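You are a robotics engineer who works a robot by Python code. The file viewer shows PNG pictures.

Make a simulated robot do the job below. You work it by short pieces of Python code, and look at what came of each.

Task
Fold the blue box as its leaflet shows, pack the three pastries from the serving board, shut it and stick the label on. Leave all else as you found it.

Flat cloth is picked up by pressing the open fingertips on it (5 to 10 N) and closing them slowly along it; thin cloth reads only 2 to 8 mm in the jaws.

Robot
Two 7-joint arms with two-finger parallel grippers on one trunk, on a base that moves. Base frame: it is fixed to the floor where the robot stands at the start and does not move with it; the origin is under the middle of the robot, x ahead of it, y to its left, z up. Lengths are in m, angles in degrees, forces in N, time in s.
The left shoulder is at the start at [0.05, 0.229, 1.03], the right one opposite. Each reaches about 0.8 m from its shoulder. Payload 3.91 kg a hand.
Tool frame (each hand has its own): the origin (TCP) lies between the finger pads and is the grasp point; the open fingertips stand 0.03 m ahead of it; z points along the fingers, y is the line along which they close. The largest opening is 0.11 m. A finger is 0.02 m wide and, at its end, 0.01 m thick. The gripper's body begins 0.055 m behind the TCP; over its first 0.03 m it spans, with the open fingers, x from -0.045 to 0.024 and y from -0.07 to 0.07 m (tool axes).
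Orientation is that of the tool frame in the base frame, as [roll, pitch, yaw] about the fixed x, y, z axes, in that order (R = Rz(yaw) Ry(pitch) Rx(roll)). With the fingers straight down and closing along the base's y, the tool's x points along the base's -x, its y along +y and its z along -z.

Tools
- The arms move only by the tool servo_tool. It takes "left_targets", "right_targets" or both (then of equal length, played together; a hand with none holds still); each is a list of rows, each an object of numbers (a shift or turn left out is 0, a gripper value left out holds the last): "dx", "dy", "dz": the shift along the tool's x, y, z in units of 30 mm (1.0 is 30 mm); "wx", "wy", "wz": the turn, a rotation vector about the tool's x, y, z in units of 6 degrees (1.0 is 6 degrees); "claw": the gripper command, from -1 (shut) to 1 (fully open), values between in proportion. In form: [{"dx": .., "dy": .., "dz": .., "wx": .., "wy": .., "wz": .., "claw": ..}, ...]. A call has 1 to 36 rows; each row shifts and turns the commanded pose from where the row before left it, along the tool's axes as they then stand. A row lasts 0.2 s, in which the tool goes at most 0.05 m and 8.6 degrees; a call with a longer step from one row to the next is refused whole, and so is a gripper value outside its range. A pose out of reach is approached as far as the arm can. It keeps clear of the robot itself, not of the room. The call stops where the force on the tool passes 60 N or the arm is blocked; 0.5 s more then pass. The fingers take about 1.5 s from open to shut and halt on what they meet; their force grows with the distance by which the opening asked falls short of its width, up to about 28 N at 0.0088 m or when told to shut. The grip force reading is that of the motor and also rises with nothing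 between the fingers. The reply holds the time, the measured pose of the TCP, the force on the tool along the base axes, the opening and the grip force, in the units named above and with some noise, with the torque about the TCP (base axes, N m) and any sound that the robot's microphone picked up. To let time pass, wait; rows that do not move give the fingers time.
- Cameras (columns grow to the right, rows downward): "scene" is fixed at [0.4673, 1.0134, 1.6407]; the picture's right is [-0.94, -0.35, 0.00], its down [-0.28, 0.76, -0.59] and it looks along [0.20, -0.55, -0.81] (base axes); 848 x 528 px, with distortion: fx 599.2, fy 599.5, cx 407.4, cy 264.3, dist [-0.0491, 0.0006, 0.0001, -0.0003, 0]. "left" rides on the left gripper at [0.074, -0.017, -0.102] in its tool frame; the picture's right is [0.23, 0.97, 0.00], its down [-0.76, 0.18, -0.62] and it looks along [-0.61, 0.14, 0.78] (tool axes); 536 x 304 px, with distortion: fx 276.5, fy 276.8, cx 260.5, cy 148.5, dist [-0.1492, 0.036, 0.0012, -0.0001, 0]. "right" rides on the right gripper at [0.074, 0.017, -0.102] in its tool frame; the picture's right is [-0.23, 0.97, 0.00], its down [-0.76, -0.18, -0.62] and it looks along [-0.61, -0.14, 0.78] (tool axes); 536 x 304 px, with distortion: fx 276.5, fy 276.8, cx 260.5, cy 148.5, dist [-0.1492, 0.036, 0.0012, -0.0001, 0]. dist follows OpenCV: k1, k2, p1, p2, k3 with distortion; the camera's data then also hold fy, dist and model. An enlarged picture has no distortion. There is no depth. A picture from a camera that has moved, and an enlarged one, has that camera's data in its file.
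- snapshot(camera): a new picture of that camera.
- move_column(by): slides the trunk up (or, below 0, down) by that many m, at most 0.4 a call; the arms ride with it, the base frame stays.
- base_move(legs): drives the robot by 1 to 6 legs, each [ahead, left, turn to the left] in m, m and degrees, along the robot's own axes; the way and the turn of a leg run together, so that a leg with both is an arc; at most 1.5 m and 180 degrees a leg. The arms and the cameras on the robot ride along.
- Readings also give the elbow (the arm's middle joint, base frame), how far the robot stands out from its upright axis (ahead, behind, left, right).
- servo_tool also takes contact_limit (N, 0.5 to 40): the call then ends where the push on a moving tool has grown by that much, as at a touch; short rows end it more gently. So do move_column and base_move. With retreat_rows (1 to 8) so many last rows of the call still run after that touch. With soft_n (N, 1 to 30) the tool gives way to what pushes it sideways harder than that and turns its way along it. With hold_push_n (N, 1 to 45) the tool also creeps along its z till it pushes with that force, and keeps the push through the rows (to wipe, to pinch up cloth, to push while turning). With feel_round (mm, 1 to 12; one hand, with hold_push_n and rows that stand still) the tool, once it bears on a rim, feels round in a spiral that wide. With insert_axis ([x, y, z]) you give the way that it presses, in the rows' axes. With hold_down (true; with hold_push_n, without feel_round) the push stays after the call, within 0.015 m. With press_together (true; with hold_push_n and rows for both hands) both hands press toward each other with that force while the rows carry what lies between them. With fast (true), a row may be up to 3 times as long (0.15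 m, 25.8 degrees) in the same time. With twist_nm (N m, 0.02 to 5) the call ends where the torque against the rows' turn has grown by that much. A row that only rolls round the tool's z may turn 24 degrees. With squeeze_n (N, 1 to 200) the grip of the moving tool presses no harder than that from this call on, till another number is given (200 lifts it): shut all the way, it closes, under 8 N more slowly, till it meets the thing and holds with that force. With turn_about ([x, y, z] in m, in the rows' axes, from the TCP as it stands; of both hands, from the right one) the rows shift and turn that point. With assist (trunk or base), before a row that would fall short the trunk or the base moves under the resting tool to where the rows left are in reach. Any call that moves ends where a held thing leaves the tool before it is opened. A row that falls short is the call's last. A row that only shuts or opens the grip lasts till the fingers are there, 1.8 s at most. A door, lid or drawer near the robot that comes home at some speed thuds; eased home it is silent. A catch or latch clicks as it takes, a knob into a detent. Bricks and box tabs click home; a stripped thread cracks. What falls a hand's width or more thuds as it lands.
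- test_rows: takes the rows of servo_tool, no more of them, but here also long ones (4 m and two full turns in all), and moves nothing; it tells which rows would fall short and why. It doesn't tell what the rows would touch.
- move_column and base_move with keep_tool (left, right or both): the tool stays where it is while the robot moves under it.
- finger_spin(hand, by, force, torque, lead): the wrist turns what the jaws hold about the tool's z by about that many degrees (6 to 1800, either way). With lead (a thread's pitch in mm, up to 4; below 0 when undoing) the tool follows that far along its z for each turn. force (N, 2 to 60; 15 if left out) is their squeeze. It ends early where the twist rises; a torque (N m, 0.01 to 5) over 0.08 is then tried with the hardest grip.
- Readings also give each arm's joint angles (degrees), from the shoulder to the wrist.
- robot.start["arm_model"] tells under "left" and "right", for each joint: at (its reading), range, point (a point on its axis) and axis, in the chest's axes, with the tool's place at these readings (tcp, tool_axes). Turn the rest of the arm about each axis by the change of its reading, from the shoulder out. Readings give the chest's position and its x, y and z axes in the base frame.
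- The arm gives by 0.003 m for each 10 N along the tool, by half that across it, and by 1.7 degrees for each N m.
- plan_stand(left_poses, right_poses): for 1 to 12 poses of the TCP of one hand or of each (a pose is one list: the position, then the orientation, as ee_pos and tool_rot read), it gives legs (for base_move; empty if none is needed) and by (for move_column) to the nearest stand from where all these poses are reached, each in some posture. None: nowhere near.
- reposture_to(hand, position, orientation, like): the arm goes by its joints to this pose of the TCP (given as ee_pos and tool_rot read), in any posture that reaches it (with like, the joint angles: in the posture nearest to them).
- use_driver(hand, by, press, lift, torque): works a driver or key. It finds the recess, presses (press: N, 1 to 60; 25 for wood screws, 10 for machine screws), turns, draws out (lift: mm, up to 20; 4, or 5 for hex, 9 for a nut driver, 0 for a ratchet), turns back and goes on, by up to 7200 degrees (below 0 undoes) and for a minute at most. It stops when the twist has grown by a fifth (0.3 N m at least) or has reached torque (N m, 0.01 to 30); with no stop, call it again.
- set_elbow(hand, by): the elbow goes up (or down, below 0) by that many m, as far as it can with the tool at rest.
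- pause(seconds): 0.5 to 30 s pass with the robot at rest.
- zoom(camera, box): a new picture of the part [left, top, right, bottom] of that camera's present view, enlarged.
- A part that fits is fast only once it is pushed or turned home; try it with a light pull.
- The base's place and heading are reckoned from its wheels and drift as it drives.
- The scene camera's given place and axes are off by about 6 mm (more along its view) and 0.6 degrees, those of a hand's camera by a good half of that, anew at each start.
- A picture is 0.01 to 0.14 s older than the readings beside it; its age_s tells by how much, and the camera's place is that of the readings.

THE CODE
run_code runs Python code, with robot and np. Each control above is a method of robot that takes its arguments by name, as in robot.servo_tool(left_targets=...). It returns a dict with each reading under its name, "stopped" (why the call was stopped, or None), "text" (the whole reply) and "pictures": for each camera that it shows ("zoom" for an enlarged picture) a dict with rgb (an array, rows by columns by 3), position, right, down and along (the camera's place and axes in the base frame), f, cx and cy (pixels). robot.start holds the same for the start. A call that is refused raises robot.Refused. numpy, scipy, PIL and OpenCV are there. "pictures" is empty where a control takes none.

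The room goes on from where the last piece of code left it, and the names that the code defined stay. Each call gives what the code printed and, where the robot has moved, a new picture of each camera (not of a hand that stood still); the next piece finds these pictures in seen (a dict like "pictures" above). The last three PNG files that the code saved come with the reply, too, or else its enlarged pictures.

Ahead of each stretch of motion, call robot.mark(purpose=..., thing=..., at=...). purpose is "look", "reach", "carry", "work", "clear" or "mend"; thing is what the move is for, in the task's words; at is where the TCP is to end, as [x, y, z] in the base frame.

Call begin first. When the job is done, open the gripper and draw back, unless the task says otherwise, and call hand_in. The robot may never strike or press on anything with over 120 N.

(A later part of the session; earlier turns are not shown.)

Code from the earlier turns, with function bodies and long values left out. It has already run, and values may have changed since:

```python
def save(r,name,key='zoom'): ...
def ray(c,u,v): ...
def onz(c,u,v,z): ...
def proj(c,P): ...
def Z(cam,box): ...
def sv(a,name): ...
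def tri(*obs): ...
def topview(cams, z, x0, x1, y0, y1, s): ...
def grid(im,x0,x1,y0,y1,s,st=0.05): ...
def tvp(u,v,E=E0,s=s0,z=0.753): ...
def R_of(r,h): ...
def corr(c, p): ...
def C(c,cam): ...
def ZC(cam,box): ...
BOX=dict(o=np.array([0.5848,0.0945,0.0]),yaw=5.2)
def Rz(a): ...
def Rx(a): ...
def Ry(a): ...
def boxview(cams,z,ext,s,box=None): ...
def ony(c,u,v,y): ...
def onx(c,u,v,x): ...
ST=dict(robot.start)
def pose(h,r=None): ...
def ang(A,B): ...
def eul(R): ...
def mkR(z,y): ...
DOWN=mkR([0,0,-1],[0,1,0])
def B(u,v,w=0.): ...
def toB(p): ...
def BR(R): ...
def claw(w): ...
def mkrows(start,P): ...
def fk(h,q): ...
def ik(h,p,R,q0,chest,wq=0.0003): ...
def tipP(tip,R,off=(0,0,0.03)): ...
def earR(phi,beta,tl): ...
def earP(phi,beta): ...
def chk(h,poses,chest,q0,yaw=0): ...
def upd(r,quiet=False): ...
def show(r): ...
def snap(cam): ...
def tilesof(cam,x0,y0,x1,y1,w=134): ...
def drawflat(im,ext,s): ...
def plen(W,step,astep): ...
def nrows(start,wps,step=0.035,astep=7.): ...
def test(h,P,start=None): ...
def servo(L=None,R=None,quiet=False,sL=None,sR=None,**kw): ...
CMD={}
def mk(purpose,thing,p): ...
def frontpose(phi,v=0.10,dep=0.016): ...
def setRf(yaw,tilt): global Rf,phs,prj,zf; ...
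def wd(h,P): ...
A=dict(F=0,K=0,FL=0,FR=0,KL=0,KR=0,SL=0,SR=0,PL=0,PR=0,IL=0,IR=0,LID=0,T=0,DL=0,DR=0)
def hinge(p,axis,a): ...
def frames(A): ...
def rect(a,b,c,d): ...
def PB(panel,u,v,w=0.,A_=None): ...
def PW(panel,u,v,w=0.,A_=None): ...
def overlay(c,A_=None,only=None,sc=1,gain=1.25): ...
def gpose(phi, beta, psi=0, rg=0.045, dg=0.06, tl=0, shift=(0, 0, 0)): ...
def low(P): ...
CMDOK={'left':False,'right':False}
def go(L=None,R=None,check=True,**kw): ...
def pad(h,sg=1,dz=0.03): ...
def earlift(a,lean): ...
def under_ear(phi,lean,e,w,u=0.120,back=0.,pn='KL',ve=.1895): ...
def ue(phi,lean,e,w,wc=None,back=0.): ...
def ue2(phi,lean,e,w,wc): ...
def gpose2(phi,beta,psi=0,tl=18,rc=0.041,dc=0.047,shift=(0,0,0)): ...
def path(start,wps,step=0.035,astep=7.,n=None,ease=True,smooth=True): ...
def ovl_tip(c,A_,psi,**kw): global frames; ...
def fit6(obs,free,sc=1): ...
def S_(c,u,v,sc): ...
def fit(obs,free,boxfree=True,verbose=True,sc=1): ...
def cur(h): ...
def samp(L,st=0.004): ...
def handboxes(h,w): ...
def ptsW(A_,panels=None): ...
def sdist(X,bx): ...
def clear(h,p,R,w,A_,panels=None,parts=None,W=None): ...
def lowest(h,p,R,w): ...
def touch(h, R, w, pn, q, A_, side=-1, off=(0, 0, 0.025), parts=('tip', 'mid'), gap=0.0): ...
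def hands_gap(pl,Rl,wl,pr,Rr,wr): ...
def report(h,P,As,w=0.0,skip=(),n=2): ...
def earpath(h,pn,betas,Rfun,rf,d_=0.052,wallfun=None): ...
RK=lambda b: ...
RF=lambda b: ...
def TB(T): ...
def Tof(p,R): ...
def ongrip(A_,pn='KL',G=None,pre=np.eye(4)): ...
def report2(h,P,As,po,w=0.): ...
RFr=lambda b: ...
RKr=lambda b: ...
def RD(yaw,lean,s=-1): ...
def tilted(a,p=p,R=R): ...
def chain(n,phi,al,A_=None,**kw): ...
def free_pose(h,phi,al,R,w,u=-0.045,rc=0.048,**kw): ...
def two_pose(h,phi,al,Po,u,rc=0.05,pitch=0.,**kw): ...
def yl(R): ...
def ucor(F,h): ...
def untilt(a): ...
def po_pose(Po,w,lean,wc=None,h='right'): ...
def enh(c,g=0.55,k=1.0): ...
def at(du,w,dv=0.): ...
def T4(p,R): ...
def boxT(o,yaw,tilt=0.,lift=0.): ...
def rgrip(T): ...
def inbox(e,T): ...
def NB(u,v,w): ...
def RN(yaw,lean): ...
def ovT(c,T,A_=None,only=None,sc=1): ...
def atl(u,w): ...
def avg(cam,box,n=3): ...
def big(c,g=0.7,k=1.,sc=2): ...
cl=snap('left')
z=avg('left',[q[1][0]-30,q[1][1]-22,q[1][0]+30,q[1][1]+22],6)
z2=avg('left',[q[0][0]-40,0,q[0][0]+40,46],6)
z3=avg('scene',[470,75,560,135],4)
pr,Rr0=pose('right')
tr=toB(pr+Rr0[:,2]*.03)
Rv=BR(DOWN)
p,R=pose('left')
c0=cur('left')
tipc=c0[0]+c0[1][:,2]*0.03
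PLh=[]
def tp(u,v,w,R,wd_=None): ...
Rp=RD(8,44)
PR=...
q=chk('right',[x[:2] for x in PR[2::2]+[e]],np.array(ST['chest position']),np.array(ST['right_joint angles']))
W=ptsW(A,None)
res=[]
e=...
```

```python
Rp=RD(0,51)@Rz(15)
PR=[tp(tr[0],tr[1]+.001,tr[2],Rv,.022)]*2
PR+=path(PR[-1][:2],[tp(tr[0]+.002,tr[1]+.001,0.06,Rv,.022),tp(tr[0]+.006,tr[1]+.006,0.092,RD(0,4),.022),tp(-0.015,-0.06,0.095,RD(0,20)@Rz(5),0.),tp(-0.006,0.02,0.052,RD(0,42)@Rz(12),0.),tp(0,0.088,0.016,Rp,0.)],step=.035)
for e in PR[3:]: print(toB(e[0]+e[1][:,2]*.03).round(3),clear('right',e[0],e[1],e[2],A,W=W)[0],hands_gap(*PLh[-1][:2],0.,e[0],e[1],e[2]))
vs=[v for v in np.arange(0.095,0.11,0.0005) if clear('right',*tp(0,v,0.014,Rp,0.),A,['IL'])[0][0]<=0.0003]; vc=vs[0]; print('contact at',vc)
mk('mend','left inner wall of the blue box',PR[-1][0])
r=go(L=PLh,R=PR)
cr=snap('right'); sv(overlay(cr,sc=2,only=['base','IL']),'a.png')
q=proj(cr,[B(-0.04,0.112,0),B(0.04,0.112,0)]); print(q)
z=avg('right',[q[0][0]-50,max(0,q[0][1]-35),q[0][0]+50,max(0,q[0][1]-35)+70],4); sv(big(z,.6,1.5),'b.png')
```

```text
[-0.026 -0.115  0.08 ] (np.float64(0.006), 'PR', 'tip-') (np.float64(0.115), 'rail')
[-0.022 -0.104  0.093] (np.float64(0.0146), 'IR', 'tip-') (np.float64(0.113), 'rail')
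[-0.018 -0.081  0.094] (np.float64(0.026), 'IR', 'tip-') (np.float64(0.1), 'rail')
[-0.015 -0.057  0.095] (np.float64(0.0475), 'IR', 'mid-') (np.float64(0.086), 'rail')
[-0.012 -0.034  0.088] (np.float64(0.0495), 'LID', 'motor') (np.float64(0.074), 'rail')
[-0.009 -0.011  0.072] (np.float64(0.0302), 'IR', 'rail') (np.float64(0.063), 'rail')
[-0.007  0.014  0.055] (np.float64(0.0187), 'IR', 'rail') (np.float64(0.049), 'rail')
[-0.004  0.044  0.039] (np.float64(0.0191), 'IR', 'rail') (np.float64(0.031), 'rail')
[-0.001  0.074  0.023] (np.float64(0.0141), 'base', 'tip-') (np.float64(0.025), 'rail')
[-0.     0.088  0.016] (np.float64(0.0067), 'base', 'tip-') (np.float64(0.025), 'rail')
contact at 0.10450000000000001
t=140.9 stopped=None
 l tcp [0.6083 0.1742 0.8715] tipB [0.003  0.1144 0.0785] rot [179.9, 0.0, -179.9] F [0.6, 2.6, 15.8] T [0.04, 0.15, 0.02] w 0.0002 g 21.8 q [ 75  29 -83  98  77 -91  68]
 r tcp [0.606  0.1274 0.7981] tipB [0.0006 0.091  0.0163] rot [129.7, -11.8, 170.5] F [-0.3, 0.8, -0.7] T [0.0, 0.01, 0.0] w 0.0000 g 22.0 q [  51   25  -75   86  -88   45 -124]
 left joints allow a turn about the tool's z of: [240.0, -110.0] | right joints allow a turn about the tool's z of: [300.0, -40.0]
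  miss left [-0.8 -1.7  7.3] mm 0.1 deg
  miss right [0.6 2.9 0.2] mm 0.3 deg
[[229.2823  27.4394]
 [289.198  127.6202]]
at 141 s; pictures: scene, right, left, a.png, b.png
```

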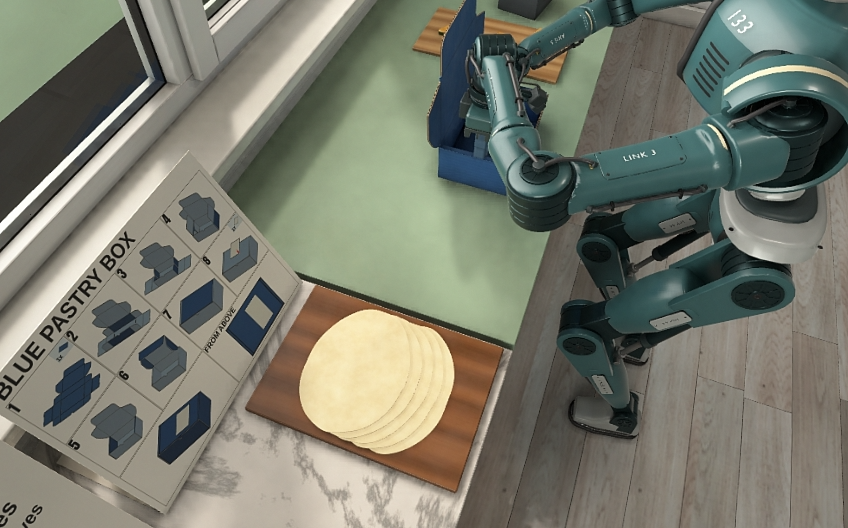

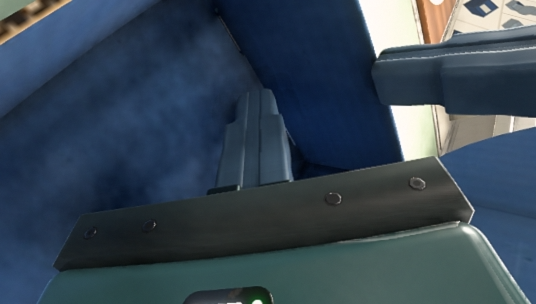

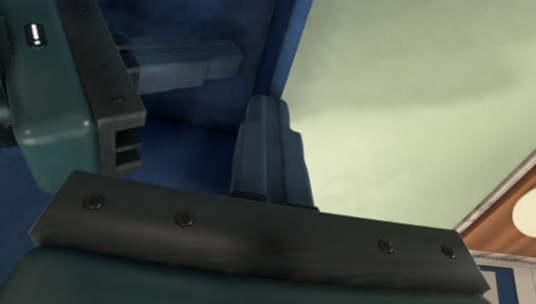

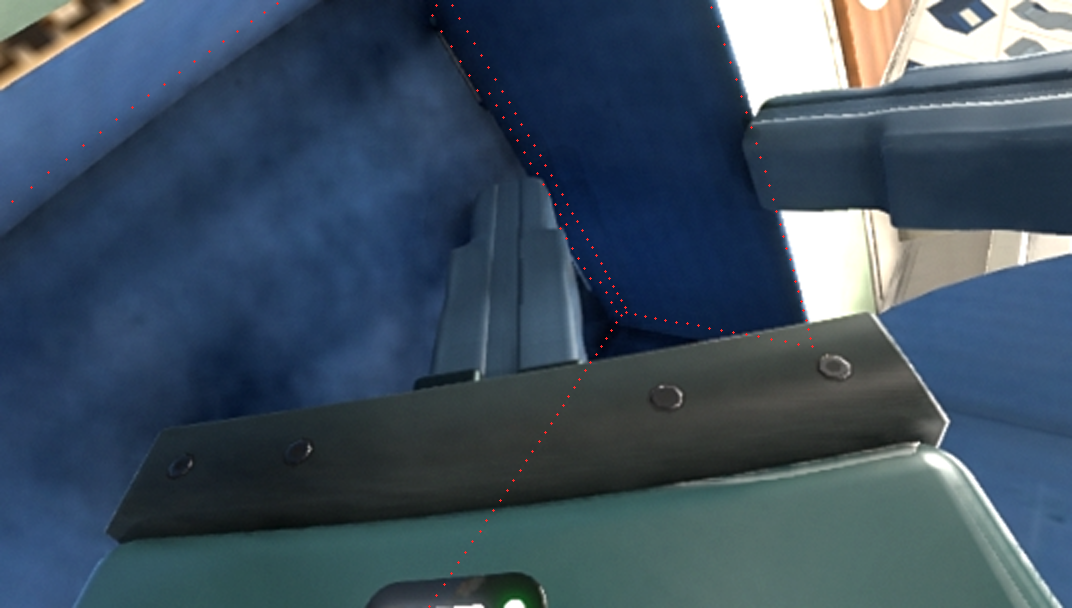

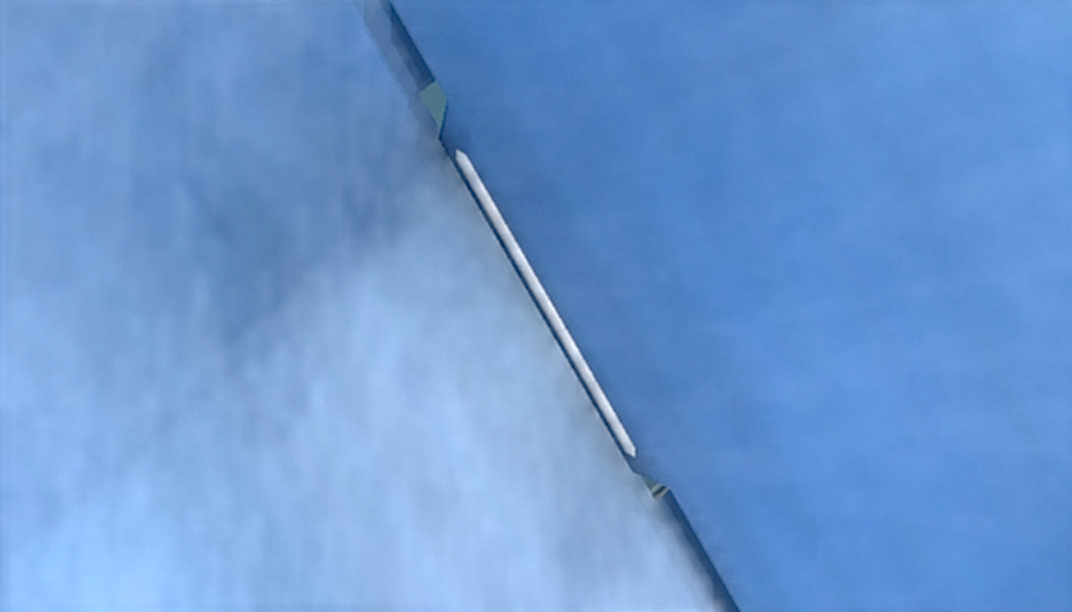

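```python
P=[tp(0,v,0.0145,Rp,0.) for v in (0.094,0.098,0.100,0.102,0.1035,0.105,0.105)]
mk('work','left inner wall of the blue box',P[-1][0])
r=go(R=P)
cr=snap('right'); q=proj(cr,[B(-0.04,0.112,0),B(0.04,0.112,0)])
z=avg('right',[q[0][0]-50,max(0,q[0][1]-35),q[0][0]+50,max(0,q[0][1]-35)+70],4); sv(big(z,.6,1.5),'b.png')
```

```text
t=142.4 stopped=None
 l tcp [0.6083 0.1742 0.8715] tipB [0.003  0.1144 0.0785] rot [179.9, 0.0, -179.9] F [-0.1, 1.5, 17.1] T [0.09, 0.15, -0.01] w 0.0002 g 21.5 q [ 75  29 -83  98  77 -91  68]
 r tcp [0.605  0.1385 0.7968] tipB [-0.0005  0.1019  0.0148] rot [130.3, -11.4, 170.9] F [0.2, 0.4, -0.2] T [-0.02, -0.02, 0.0] w 0.0000 g 22.0 q [  52   23  -76   85  -89   45 -123]
 right joints allow a turn about the tool's z of: [360.0, -50.0]
  miss right [-0.4 -3.   0.4] mm 0.6 deg
at 142 s; pictures: scene, right, b.png
```

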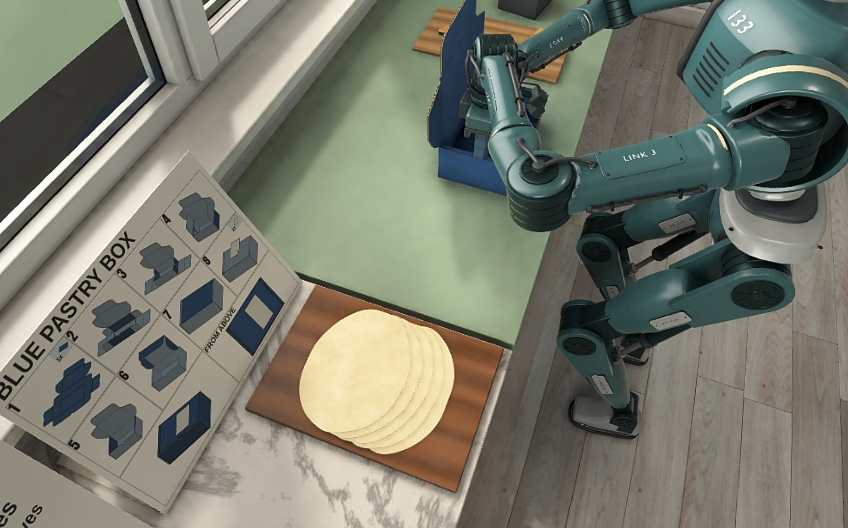

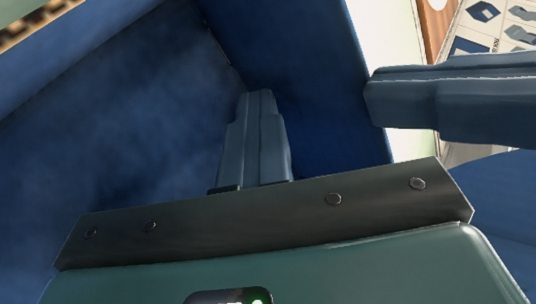

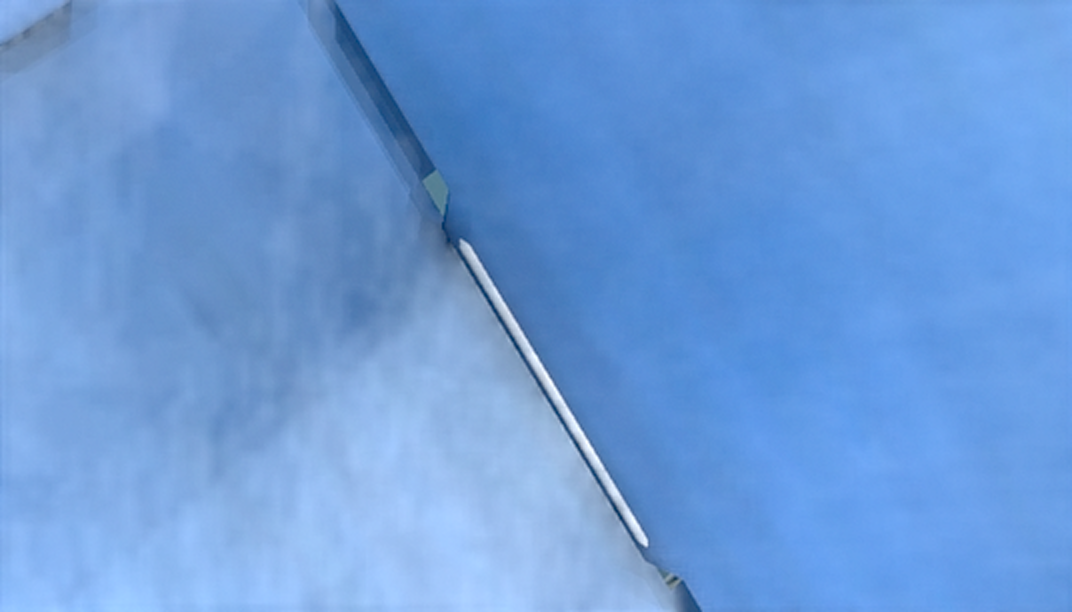

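```python
CMDOK['right']=False; p,R=pose('right'); vv=Rz(BOX['yaw'])[:,1]
P=[(p+vv*d,R,0.) for d in (0.002,0.004,0.0055,0.007,0.007)]
r=go(R=P)
cr=snap('right'); q=proj(cr,[B(-0.04,0.112,0),B(0.04,0.112,0)])
z=avg('right',[q[0][0]-50,max(0,q[0][1]-35),q[0][0]+50,max(0,q[0][1]-35)+70],4); sv(big(z,.6,1.5),'b.png')
```

```text
t=143.7 stopped=None
 l tcp [0.6083 0.1745 0.8715] tipB [0.003  0.1149 0.0785] rot [179.6, 0.0, -179.9] F [0.6, 4.9, 17.1] T [0.08, 0.19, -0.04] w 0.0002 g 22.1 q [ 75  29 -83  98  77 -91  68]
 r tcp [0.6053 0.1423 0.7968] tipB [-0.0002  0.1056  0.0147] rot [130.5, -11.5, 170.9] F [-2.3, -7.9, 2.6] T [0.0, 0.02, 0.16] w 0.0000 g 22.4 q [  52   23  -76   85  -89   45 -123]
 right joints allow a turn about the tool's z of: [360.0, -50.0]
  miss right [ 0.3 -3.2  0. ] mm 0.2 deg
at 144 s; pictures: scene, right, b.png
```

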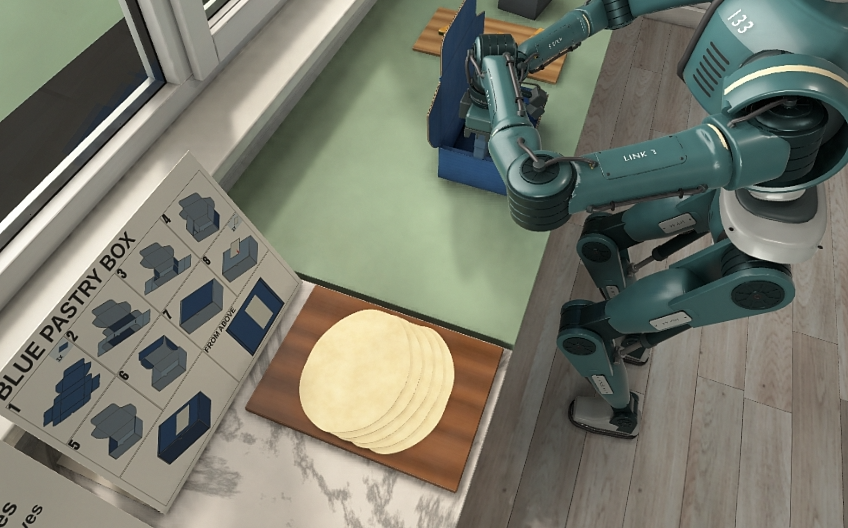

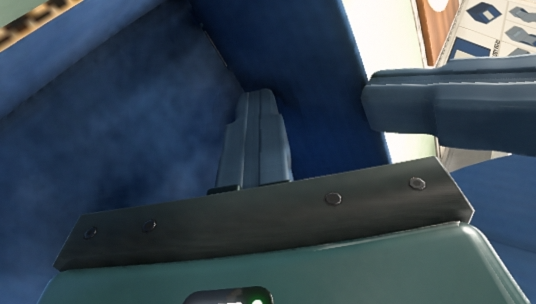

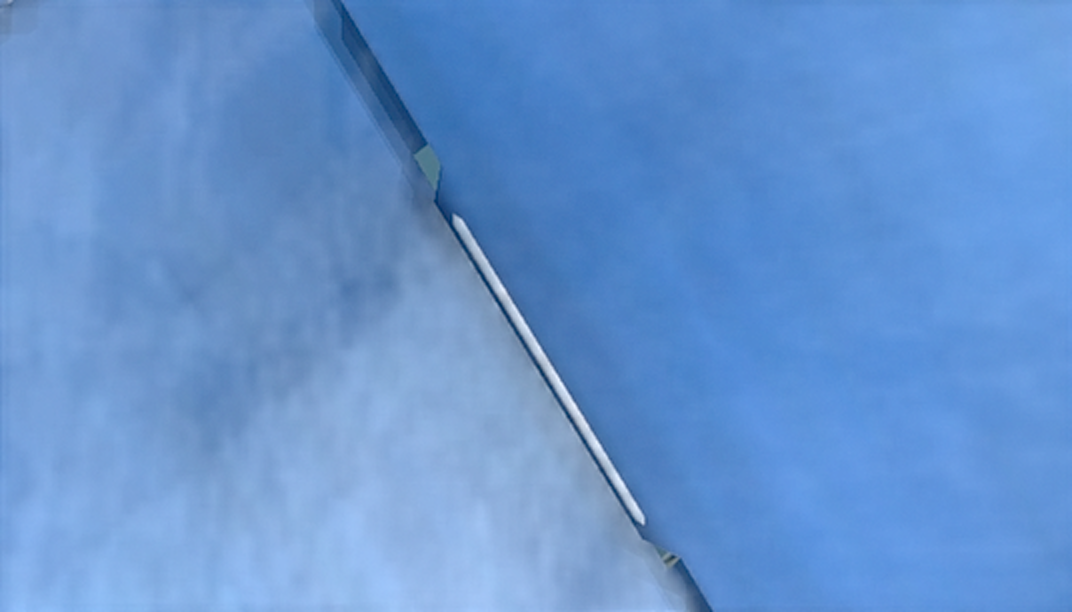

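```python
c0=cur('left'); tipc=c0[0]+c0[1][:,2]*0.03; cR=CMD['right']; print(toB(tipc),toB(cR[0]+cR[1][:,2]*.03))
def lp(ln,d,dv=0.):
    Rr=RD(0,ln,1); t=tipc.copy(); t[2]=0.8412-d; t[1]+=dv; return (tipP(t,Rr),Rr,0.)
PL=[lp(5,.009),lp(11,.012,-.001),lp(12,.014,-.002),lp(12,.014,-.003),lp(12,.014,-.003),lp(12,.014,-.003)]
PR=[(cR[0]+vv*d,cR[1],0.) for d in (0,0,0.001,0.003,0.004,0.004)]
mk('work','left inner wall of the blue box',PR[-1][0])
r=servo(L=PL,R=PR,sL=c0,sR=cR)
cr=snap('right'); q=proj(cr,[B(-0.04,0.112,0),B(0.04,0.112,0)])
z=avg('right',[q[0][0]-50,max(0,q[0][1]-35),q[0][0]+50,max(0,q[0][1]-35)+70],4); sv(big(z,.6,1.5),'b.png')
```

```text
[0.0038 0.1161 0.0712] [-0.0005  0.1089  0.0148]
t=145.1 stopped=None
 l tcp [0.6087 0.1807 0.8714] tipB [0.0035 0.1148 0.079 ] rot [-168.3, 0.1, -179.8] F [-1.6, 9.9, 28.4] T [0.12, 0.29, -0.14] w 0.0002 g 21.5 q [ 72  36 -80 100  81 -81  62]
 r tcp [0.6053 0.143  0.7977] tipB [-0.0001  0.1063  0.0155] rot [130.6, -11.2, 170.8] F [-0.8, -13.0, 4.0] T [-0.04, 0.04, 0.12] w 0.0000 g 21.9 q [  52   22  -76   85  -90   45 -122]
 left joints allow a turn about the tool's z of: [230.0, -110.0] | right joints allow a turn about the tool's z of: [360.0, -50.0]
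  miss left [-0.3  1.5 14.9] mm 0.3 deg
  miss right [ 0.3 -6.5  0.9] mm 0.4 deg
at 145 s; pictures: scene, left, b.png
```

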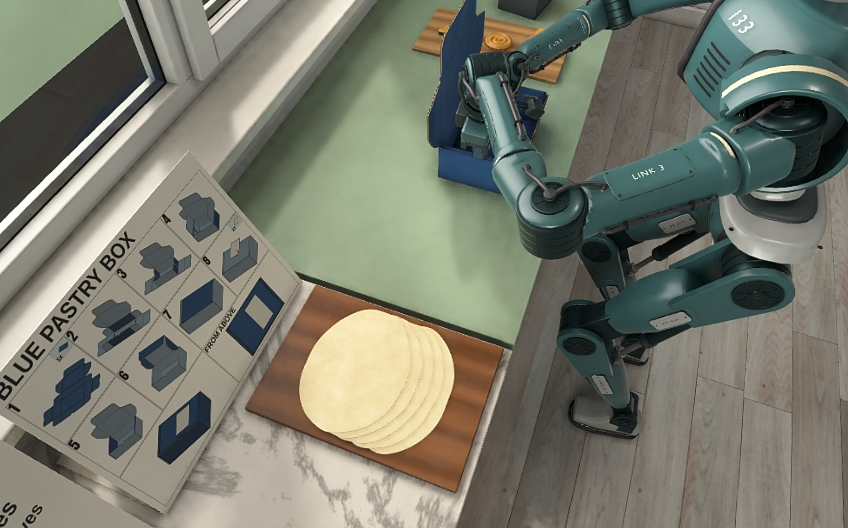

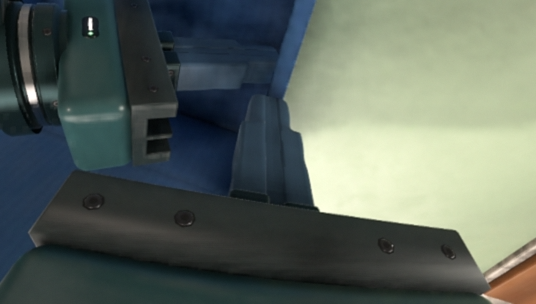

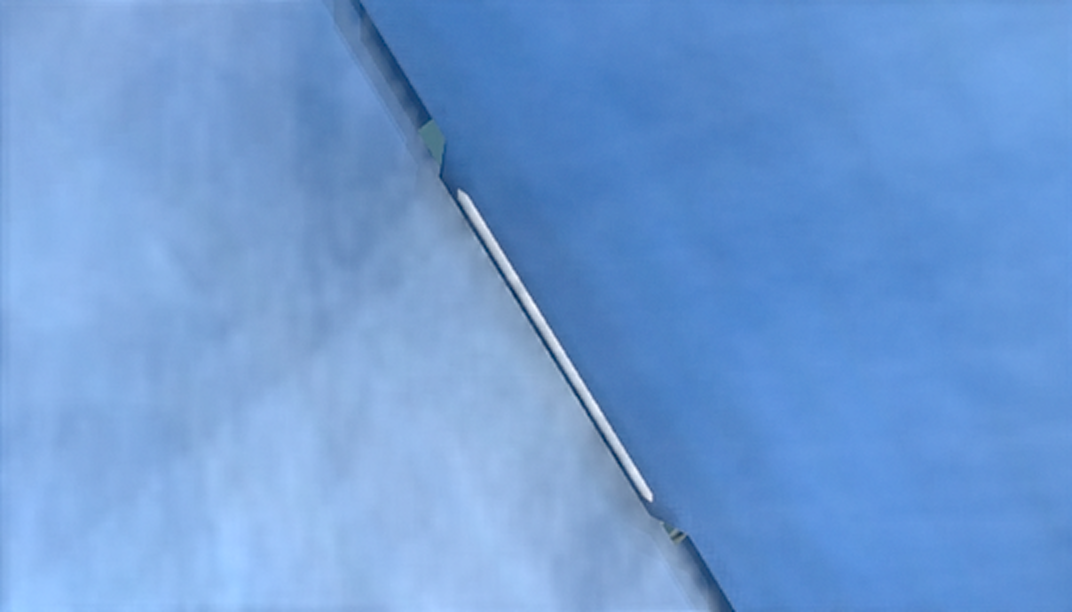

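```python
cR=CMD['right']; c0=CMD['left']
PL=[lp(12,.016,-.004),lp(12,.017,-.005),lp(12,.017,-.006),lp(12,.017,-.006),lp(12,.017,-.006)]
PR=[(cR[0]+vv*d+[0,0,z_],cR[1],0.) for d,z_ in ((0.001,.001),(0.003,.002),(0.0045,.003),(0.005,.003),(0.005,.003))]
r=servo(L=PL,R=PR,sL=c0,sR=cR)
cr=snap('right'); q=proj(cr,[B(-0.04,0.112,0),B(0.04,0.112,0)])
z=avg('right',[q[0][0]-50,max(0,q[0][1]-35),q[0][0]+50,max(0,q[0][1]-35)+70],4); sv(big(z,.6,1.5),'b.png')
```

```text
t=146.2 stopped=None
 l tcp [0.6088 0.1805 0.8713] tipB [0.0034 0.1148 0.0789] rot [-168.6, -0.1, 180.0] F [-4.7, 17.9, 36.6] T [0.29, 0.46, -0.18] w 0.0002 g 21.8 q [ 72  36 -80 100  81 -82  62]
 r tcp [0.6053 0.1452 0.7979] tipB [-0.0002  0.1082  0.0154] rot [131.6, -11.3, 170.6] F [-0.9, -19.7, -1.3] T [-0.27, 0.03, 0.18] w 0.0000 g 21.6 q [  53   22  -76   84  -90   45 -121]
 left joints allow a turn about the tool's z of: [230.0, -110.0] | right joints allow a turn about the tool's z of: [290.0, -50.0]
  miss left [-0.2  4.3 17.8] mm 0.6 deg
  miss right [ 0.3 -9.3 -1.9] mm 1.3 deg
at 146 s; pictures: scene, b.png
```

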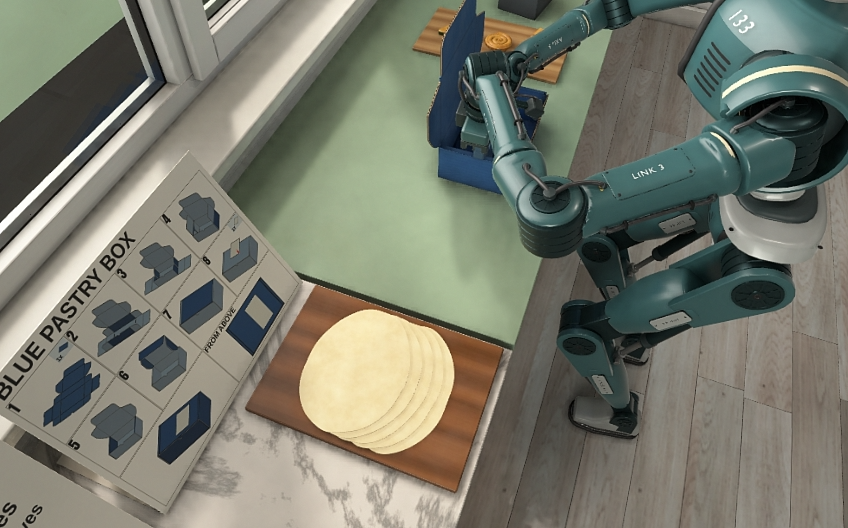

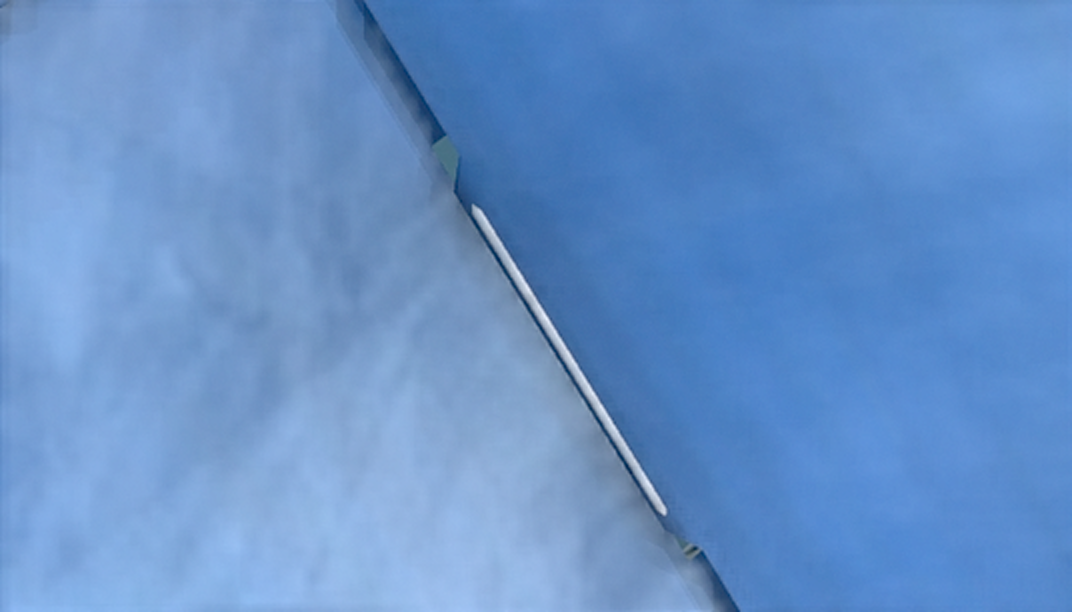

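```python
cs=snap('scene'); q=proj(cs,[B(-0.04,-0.112,0),B(0.04,-0.112,0)]); print(q)
z=avg('scene',[470,85,550,135],4); sv(big(z,.6,1.3,1.2),'a.png')
cl=snap('left'); print(proj(cl,[B(-0.04,-0.112,0),B(0.04,-0.112,0),B(-0.04,0.112,0),B(0.04,0.112,0)]))
cr=snap('right'); print(toB(cr['position']))
z=avg('right',[330,0,470,170],3); sv(big(z,.8,1.2),'b.png')
q=proj(cr,[B(0.04,0.112,0)])[0]
z=avg('right',[q[0]-40,q[1]-25,q[0]+50,q[1]+45],4); sv(big(z,.6,1.6),'c.png')
t=robot.snapshot(camera='left'); print(t['text'])
```

```text
[[522.9753 119.1623]
 [487.9483 110.8336]]
[[ 32.0104 -54.4624]
 [ 49.6702  40.8291]
 [298.6876   9.0745]
 [270.6277 104.8475]]
[-0.0695  0.0285  0.1332]
taken
at 146 s; pictures: a.png, b.png, c.png
```

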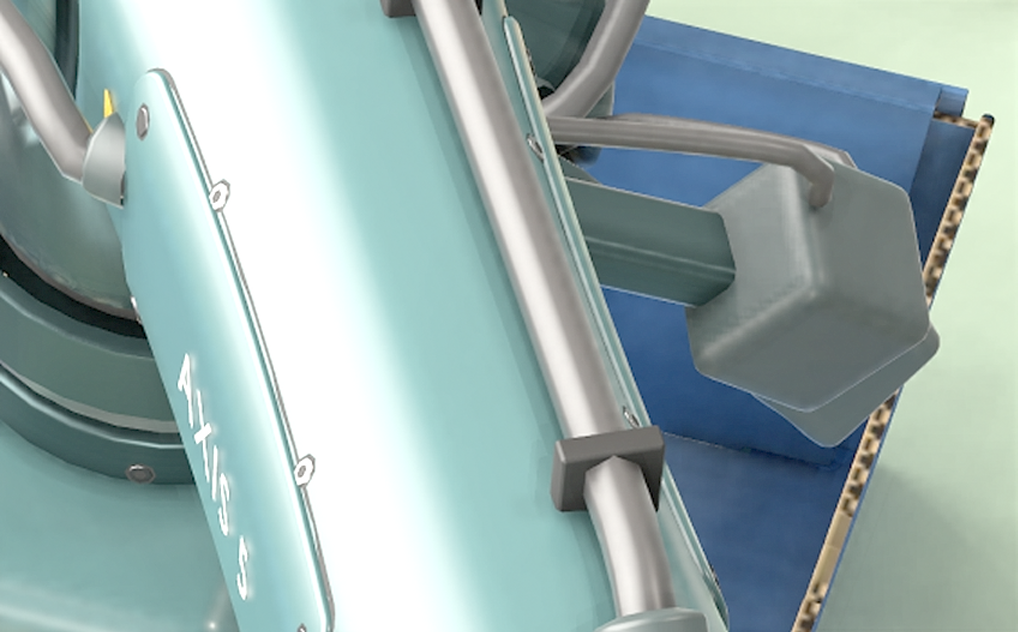

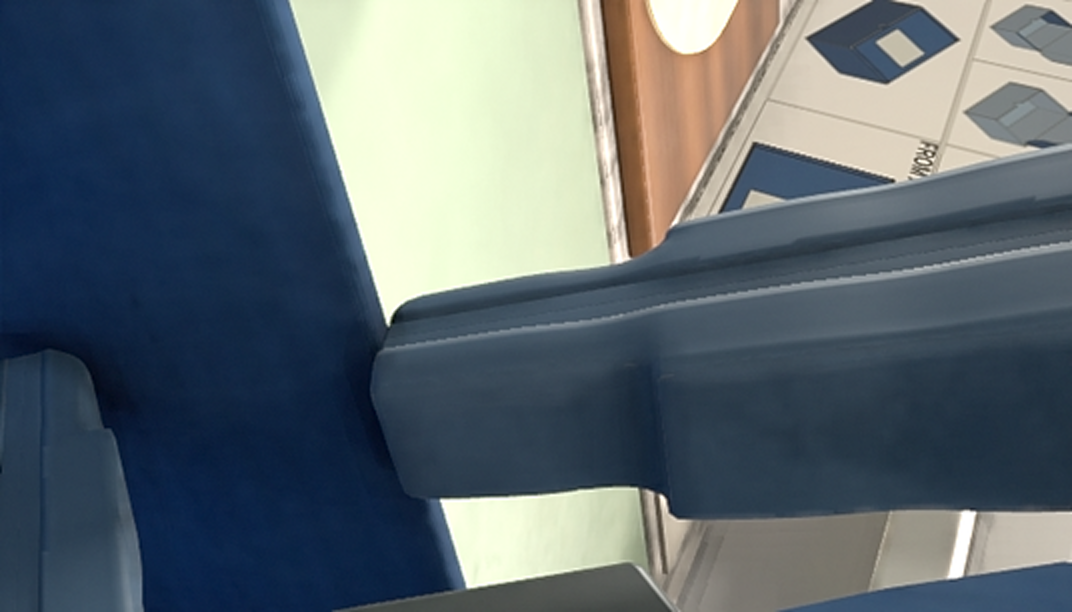

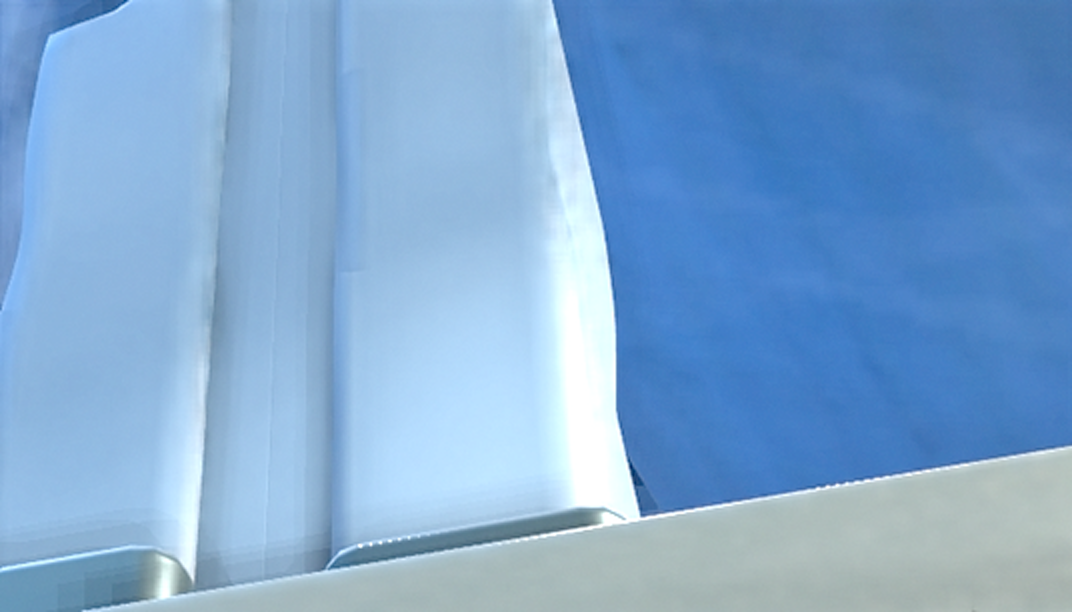

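```python
cR=CMD['right']; c0=CMD['left']; print(toB(cR[0]+cR[1][:,2]*.03))
def rp(v,w=0.0148): return (tipP(B(-0.0005,v,w),cR[1]),cR[1],0.)
PL=[lp(12,.009,-.003),lp(12,.001,-.001),lp(12,-.0025,0),lp(12,-.002,.0045),lp(12,.003,.0045),lp(12,.009,.0045),lp(12,.013,.004),lp(12,.013,.0035),lp(12,.013,.003),lp(12,.013,.003)]
PR=[rp(v) for v in (.110,.1045,.1035,.1035,.1035,.105,.108,.111,.113,.113)]
mk('mend','left inner wall of the blue box',PR[-1][0])
r=servo(L=PL,R=PR,sL=c0,sR=cR)
cr=snap('right'); q=proj(cr,[B(-0.04,0.112,0),B(0.04,0.112,0)])
z=avg('right',[q[0][0]-50,max(0,q[0][1]-35),q[0][0]+50,max(0,q[0][1]-35)+70],4); sv(big(z,.6,1.5),'b.png')
```

```text
[-0.0005  0.1179  0.0178]
t=148.3 stopped=None
 l tcp [0.6096 0.1842 0.8689] tipB [0.0044 0.1182 0.0766] rot [-168.0, 0.1, -179.9] F [-4.2, 6.1, 25.7] T [-0.04, 0.21, -0.1] w 0.0002 g 21.9 q [ 71  37 -79 101  81 -81  62]
 r tcp [0.6053 0.1436 0.7976] tipB [-0.0002  0.1069  0.0154] rot [130.7, -11.4, 170.9] F [-2.7, -13.5, 2.9] T [-0.05, 0.05, 0.18] w 0.0000 g 21.8 q [  52   22  -76   85  -90   45 -122]
 left joints allow a turn about the tool's z of: [230.0, -110.0] | right joints allow a turn about the tool's z of: [360.0, -50.0]
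  miss left [ 0.6 -1.  11.4] mm 0.1 deg
  miss right [ 0.3 -6.   0.8] mm 0.4 deg
at 148 s; pictures: scene, left, b.png
```

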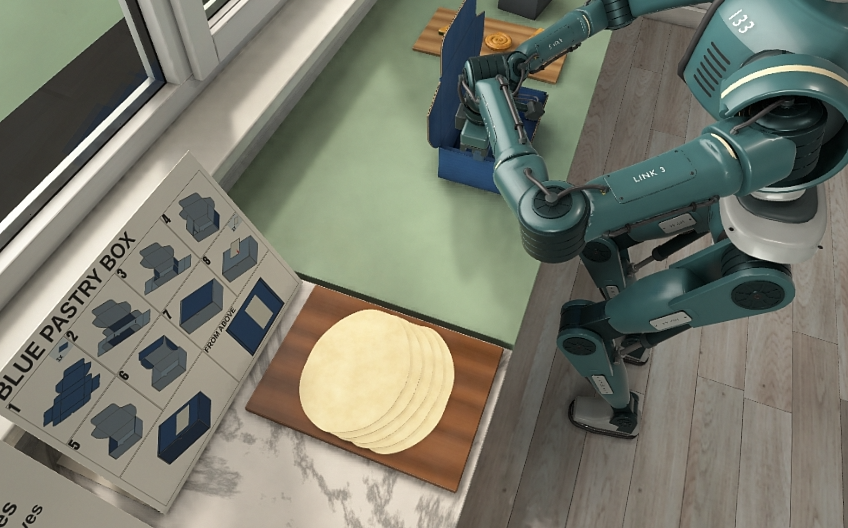

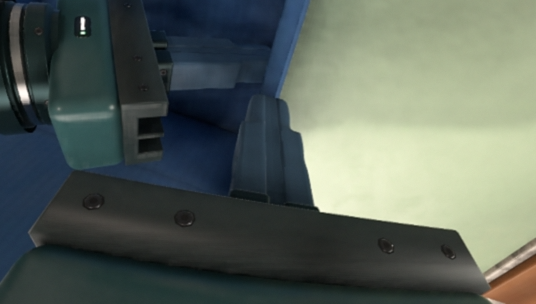

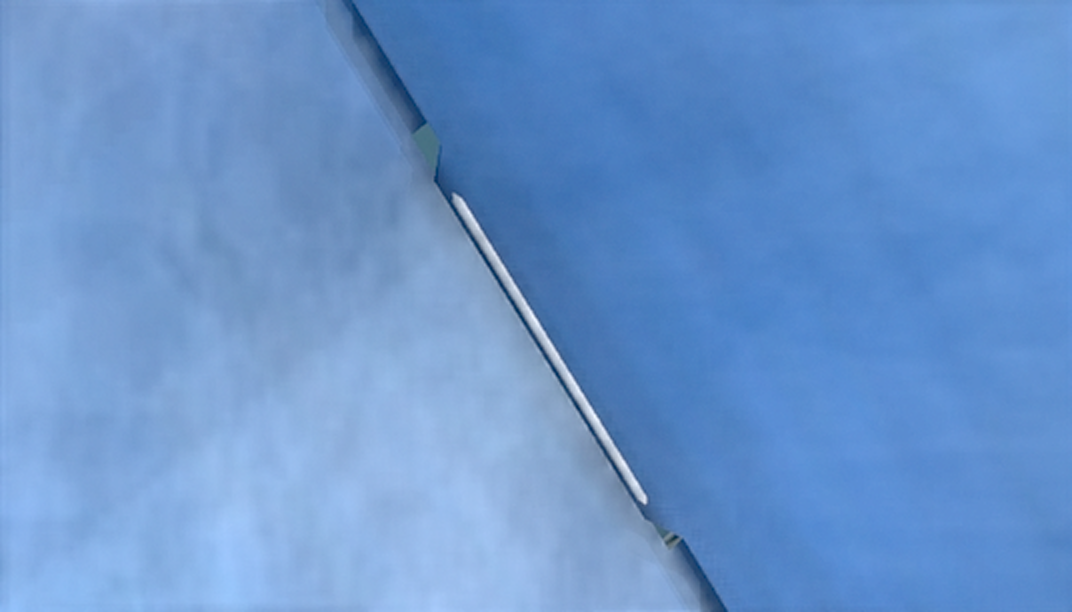

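```python
cR=CMD['right']; c0=CMD['left']
PL=[lp(12,.017,.002),lp(12,.019,.001),lp(12,.020,0),lp(12,.020,-.001),lp(12,.020,-.001),lp(12,.020,-.001)]
PR=[rp(v,w) for v,w in ((.114,.0155),(.1165,.017),(.119,.018),(.121,.019),(.122,.019),(.122,.019))]
r=servo(L=PL,R=PR,sL=c0,sR=cR)
cr=snap('right'); q=proj(cr,[B(-0.04,0.112,0),B(0.04,0.112,0)])
z=avg('right',[q[0][0]-50,max(0,q[0][1]-35),q[0][0]+50,max(0,q[0][1]-35)+70],4); sv(big(z,.6,1.5),'b.png')
```

```text
t=149.6 stopped=None
 l tcp [0.6096 0.1839 0.8688] tipB [0.0045 0.1181 0.0764] rot [-168.4, 0.3, -179.9] F [-6.4, 18.0, 39.2] T [0.15, 0.33, -0.16] w 0.0002 g 22.0 q [ 71  37 -79 101  80 -82  62]
 r tcp [0.6057 0.1466 0.7972] tipB [0.0001 0.1095 0.0146] rot [131.8, -11.3, 170.7] F [-1.8, -26.0, -1.9] T [-0.34, 0.02, 0.24] w 0.0000 g 21.7 q [  53   22  -76   84  -91   46 -121]
 left joints allow a turn about the tool's z of: [230.0, -110.0] | right joints allow a turn about the tool's z of: [290.0, -50.0]
  miss left [ 0.6  2.7 18.3] mm 0.5 deg
  miss right [  0.7 -12.   -3.8] mm 1.5 deg
at 150 s; pictures: scene, b.png
```

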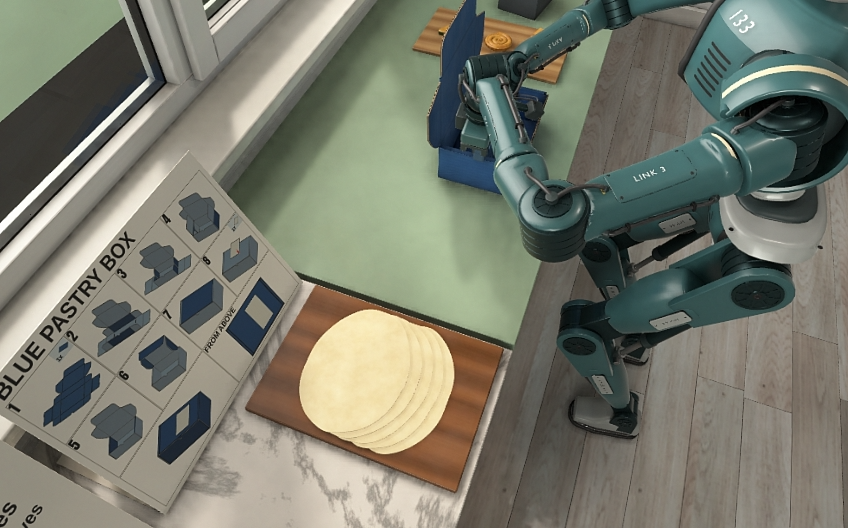

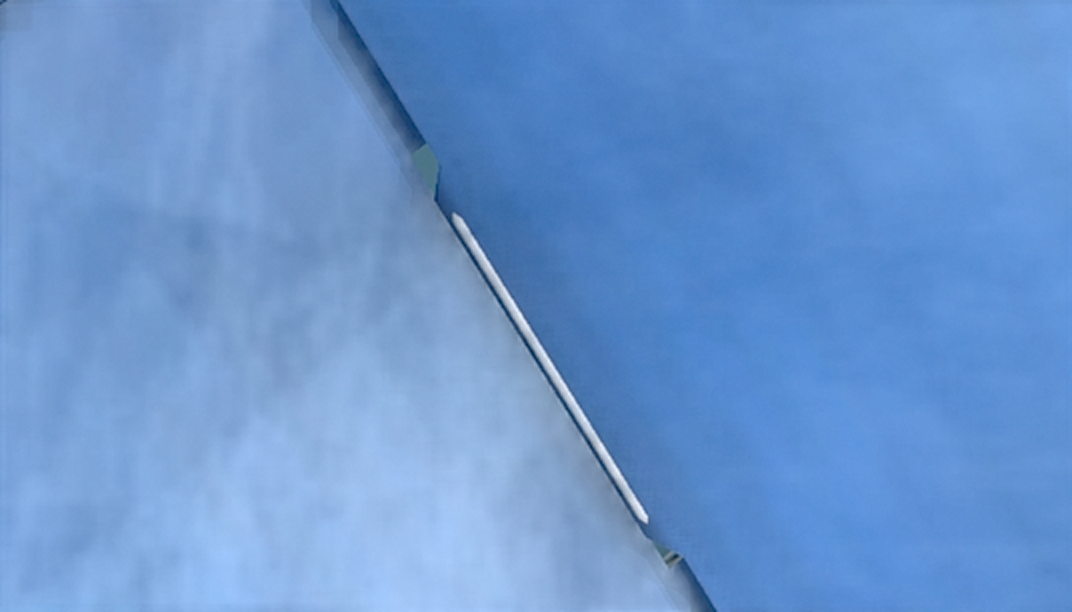

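```python
cR=CMD['right']; c0=CMD['left']; Rv=BR(DOWN); vw=0.1165
PR=[rp(.108,.016),rp(.098,.017)]
PR+=path(PR[-1][:2],[tp(-0.006,0.02,0.056,RD(0,42)@Rz(12),0.),tp(-0.015,-0.06,0.105,RD(0,22)@Rz(5),0.),tp(-0.02,-0.15,0.135,RD(0,8),0.)],step=.04)
PL=[lp(12,.009,0),lp(11,0.0,.001),(tipP(B(0.002,vw+.001,0.085),RD(0,6,1)),RD(0,6,1),0.03),(atl(0,0.087),Rv,0.03),(atl(-0.001,0.076),Rv,0.03),(atl(-0.002,0.052),Rv,0.03),(atl(-0.003,0.026),Rv,0.03),(atl(-0.003,0.009),Rv,0.024),(atl(-0.003,0.005),Rv,0.016),(atl(-0.003,0.005),Rv,0.),(atl(-0.003,0.005),Rv,0.)]
for i,e in enumerate(PL):
    f=PR[min(i,len(PR)-1)]; print(i,hands_gap(e[0],e[1],e[2],f[0],f[1],0.),clear('right',f[0],f[1],0.,A,W=W)[0])
mk('mend','left inner wall of the blue box',PL[-1][0])
r=servo(L=PL,R=PR,sL=c0,sR=cR); CMDOK['left']=CMDOK['right']=True
z=avg('left',[190,0,370,140]); sv(big(z,.6,1.4),'a.png')
```

```text
0 (np.float64(0.025), 'mid+') (np.float64(-0.0018), 'IL', 'tip+')
1 (np.float64(0.037), 'rail') (np.float64(0.0067), 'IL', 'tip+')
2 (np.float64(0.035), 'rail') (np.float64(0.0168), 'base', 'tip-')
3 (np.float64(0.036), 'rail') (np.float64(0.0232), 'IR', 'rail')
4 (np.float64(0.05), 'rail') (np.float64(0.0211), 'IR', 'rail')
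5 (np.float64(0.063), 'rail') (np.float64(0.0328), 'IR', 'rail')
6 (np.float64(0.079), 'rail') (np.float64(0.0504), 'LID', 'motor')
7 (np.float64(0.105), 'rail') (np.float64(0.0491), 'IR', 'tip-')
8 (np.float64(0.134), 'rail') (np.float64(0.0398), 'IR', 'tip-')
9 (np.float64(0.163), 'rail') (np.float64(0.0548), 'PR', 'tip+')
10 (np.float64(0.177), 'rail') (np.float64(0.0627), 'PR', 'tip+')
t=151.6 stopped=stopped in row 8 (left hand): the force on the tool passed its limit at 73 N (the readings are from after the stop); the commanded pose is now the measured one
 l tcp [0.6082 0.1709 0.8706] tipB [0.0034 0.1105 0.0776] rot [-178.9, 1.0, 179.9] F [0.9, 2.7, 6.0] T [-0.03, 0.09, 0.01] w 0.0308 g 0.0 q [ 74  30 -84  99  76 -89  68]
 r tcp [0.596  0.0276 0.8693] tipB [-0.0098 -0.0159  0.0811] rot [147.4, -5.3, 172.6] F [-0.1, 0.2, 0.5] T [0.0, 0.02, -0.03] w 0.0000 g 21.6 q [  65   39  -78  103  -92   62 -114]
 left joints allow a turn about the tool's z of: [240.0, -110.0] | right joints allow a turn about the tool's z of: [280.0, -50.0] | stops so far: 1, the hardest at 73 N | stopped in row 8 (left hand): the force on the tool passed its limit at 73 N (the readings are from after the stop); the commanded pose is now the measured one
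  miss left [ 5.9 -5.4 72.6] mm 1.5 deg
  miss right [ 10.2 122.  -58.4] mm 26.6 deg
at 152 s; hardest force stop 73 N; pictures: scene, right, left, a.png
```

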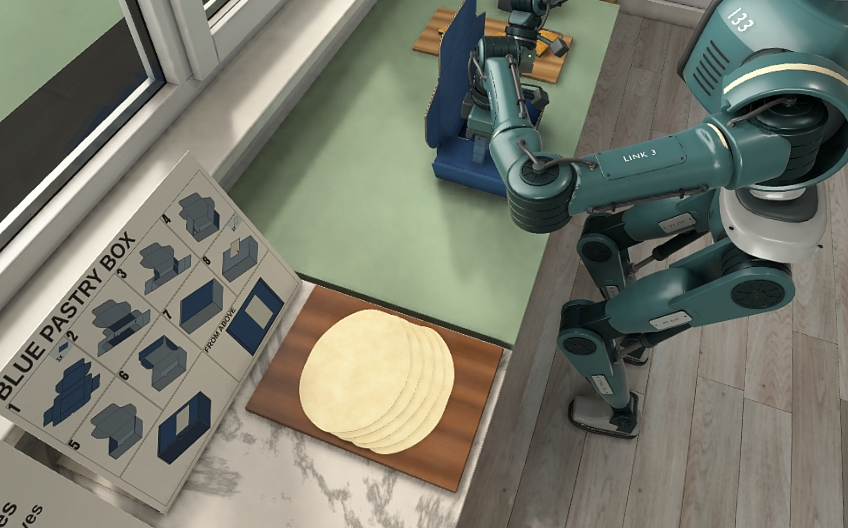

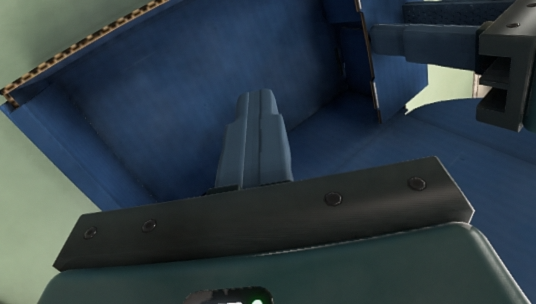

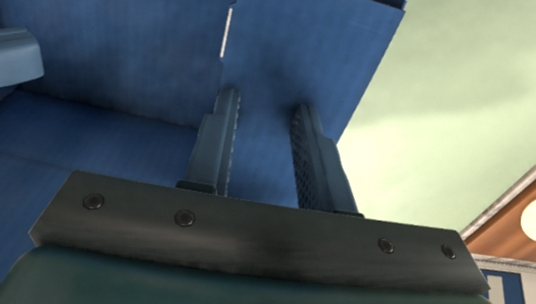

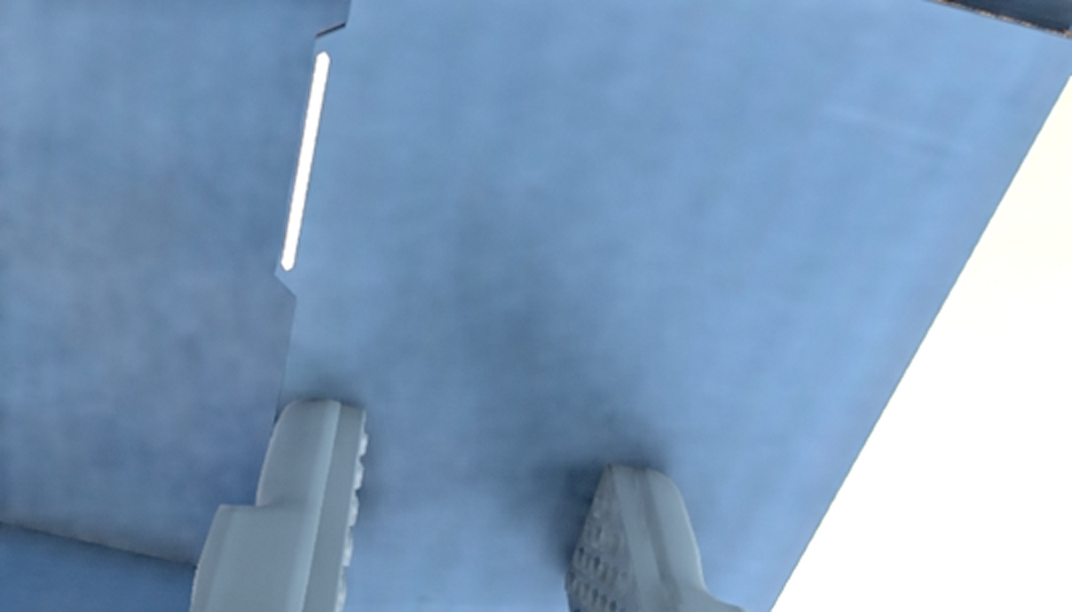

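```python
CMDOK['left']=CMDOK['right']=False
A.update(SL=65,PL=60,IL=60,FL=84,KL=84)
cl=snap('left'); cr=snap('right'); cs=avg('scene',[410,90,560,215])
sv(big(cs,.8,1.1,1.5),'a.png'); cz=avg('right',[270,0,470,140]); sv(big(cz,.6,1.3),'b.png'); sv(overlay(cl,sc=2),'c.png')
```

```text
at 152 s; pictures: a.png, b.png, c.png
```

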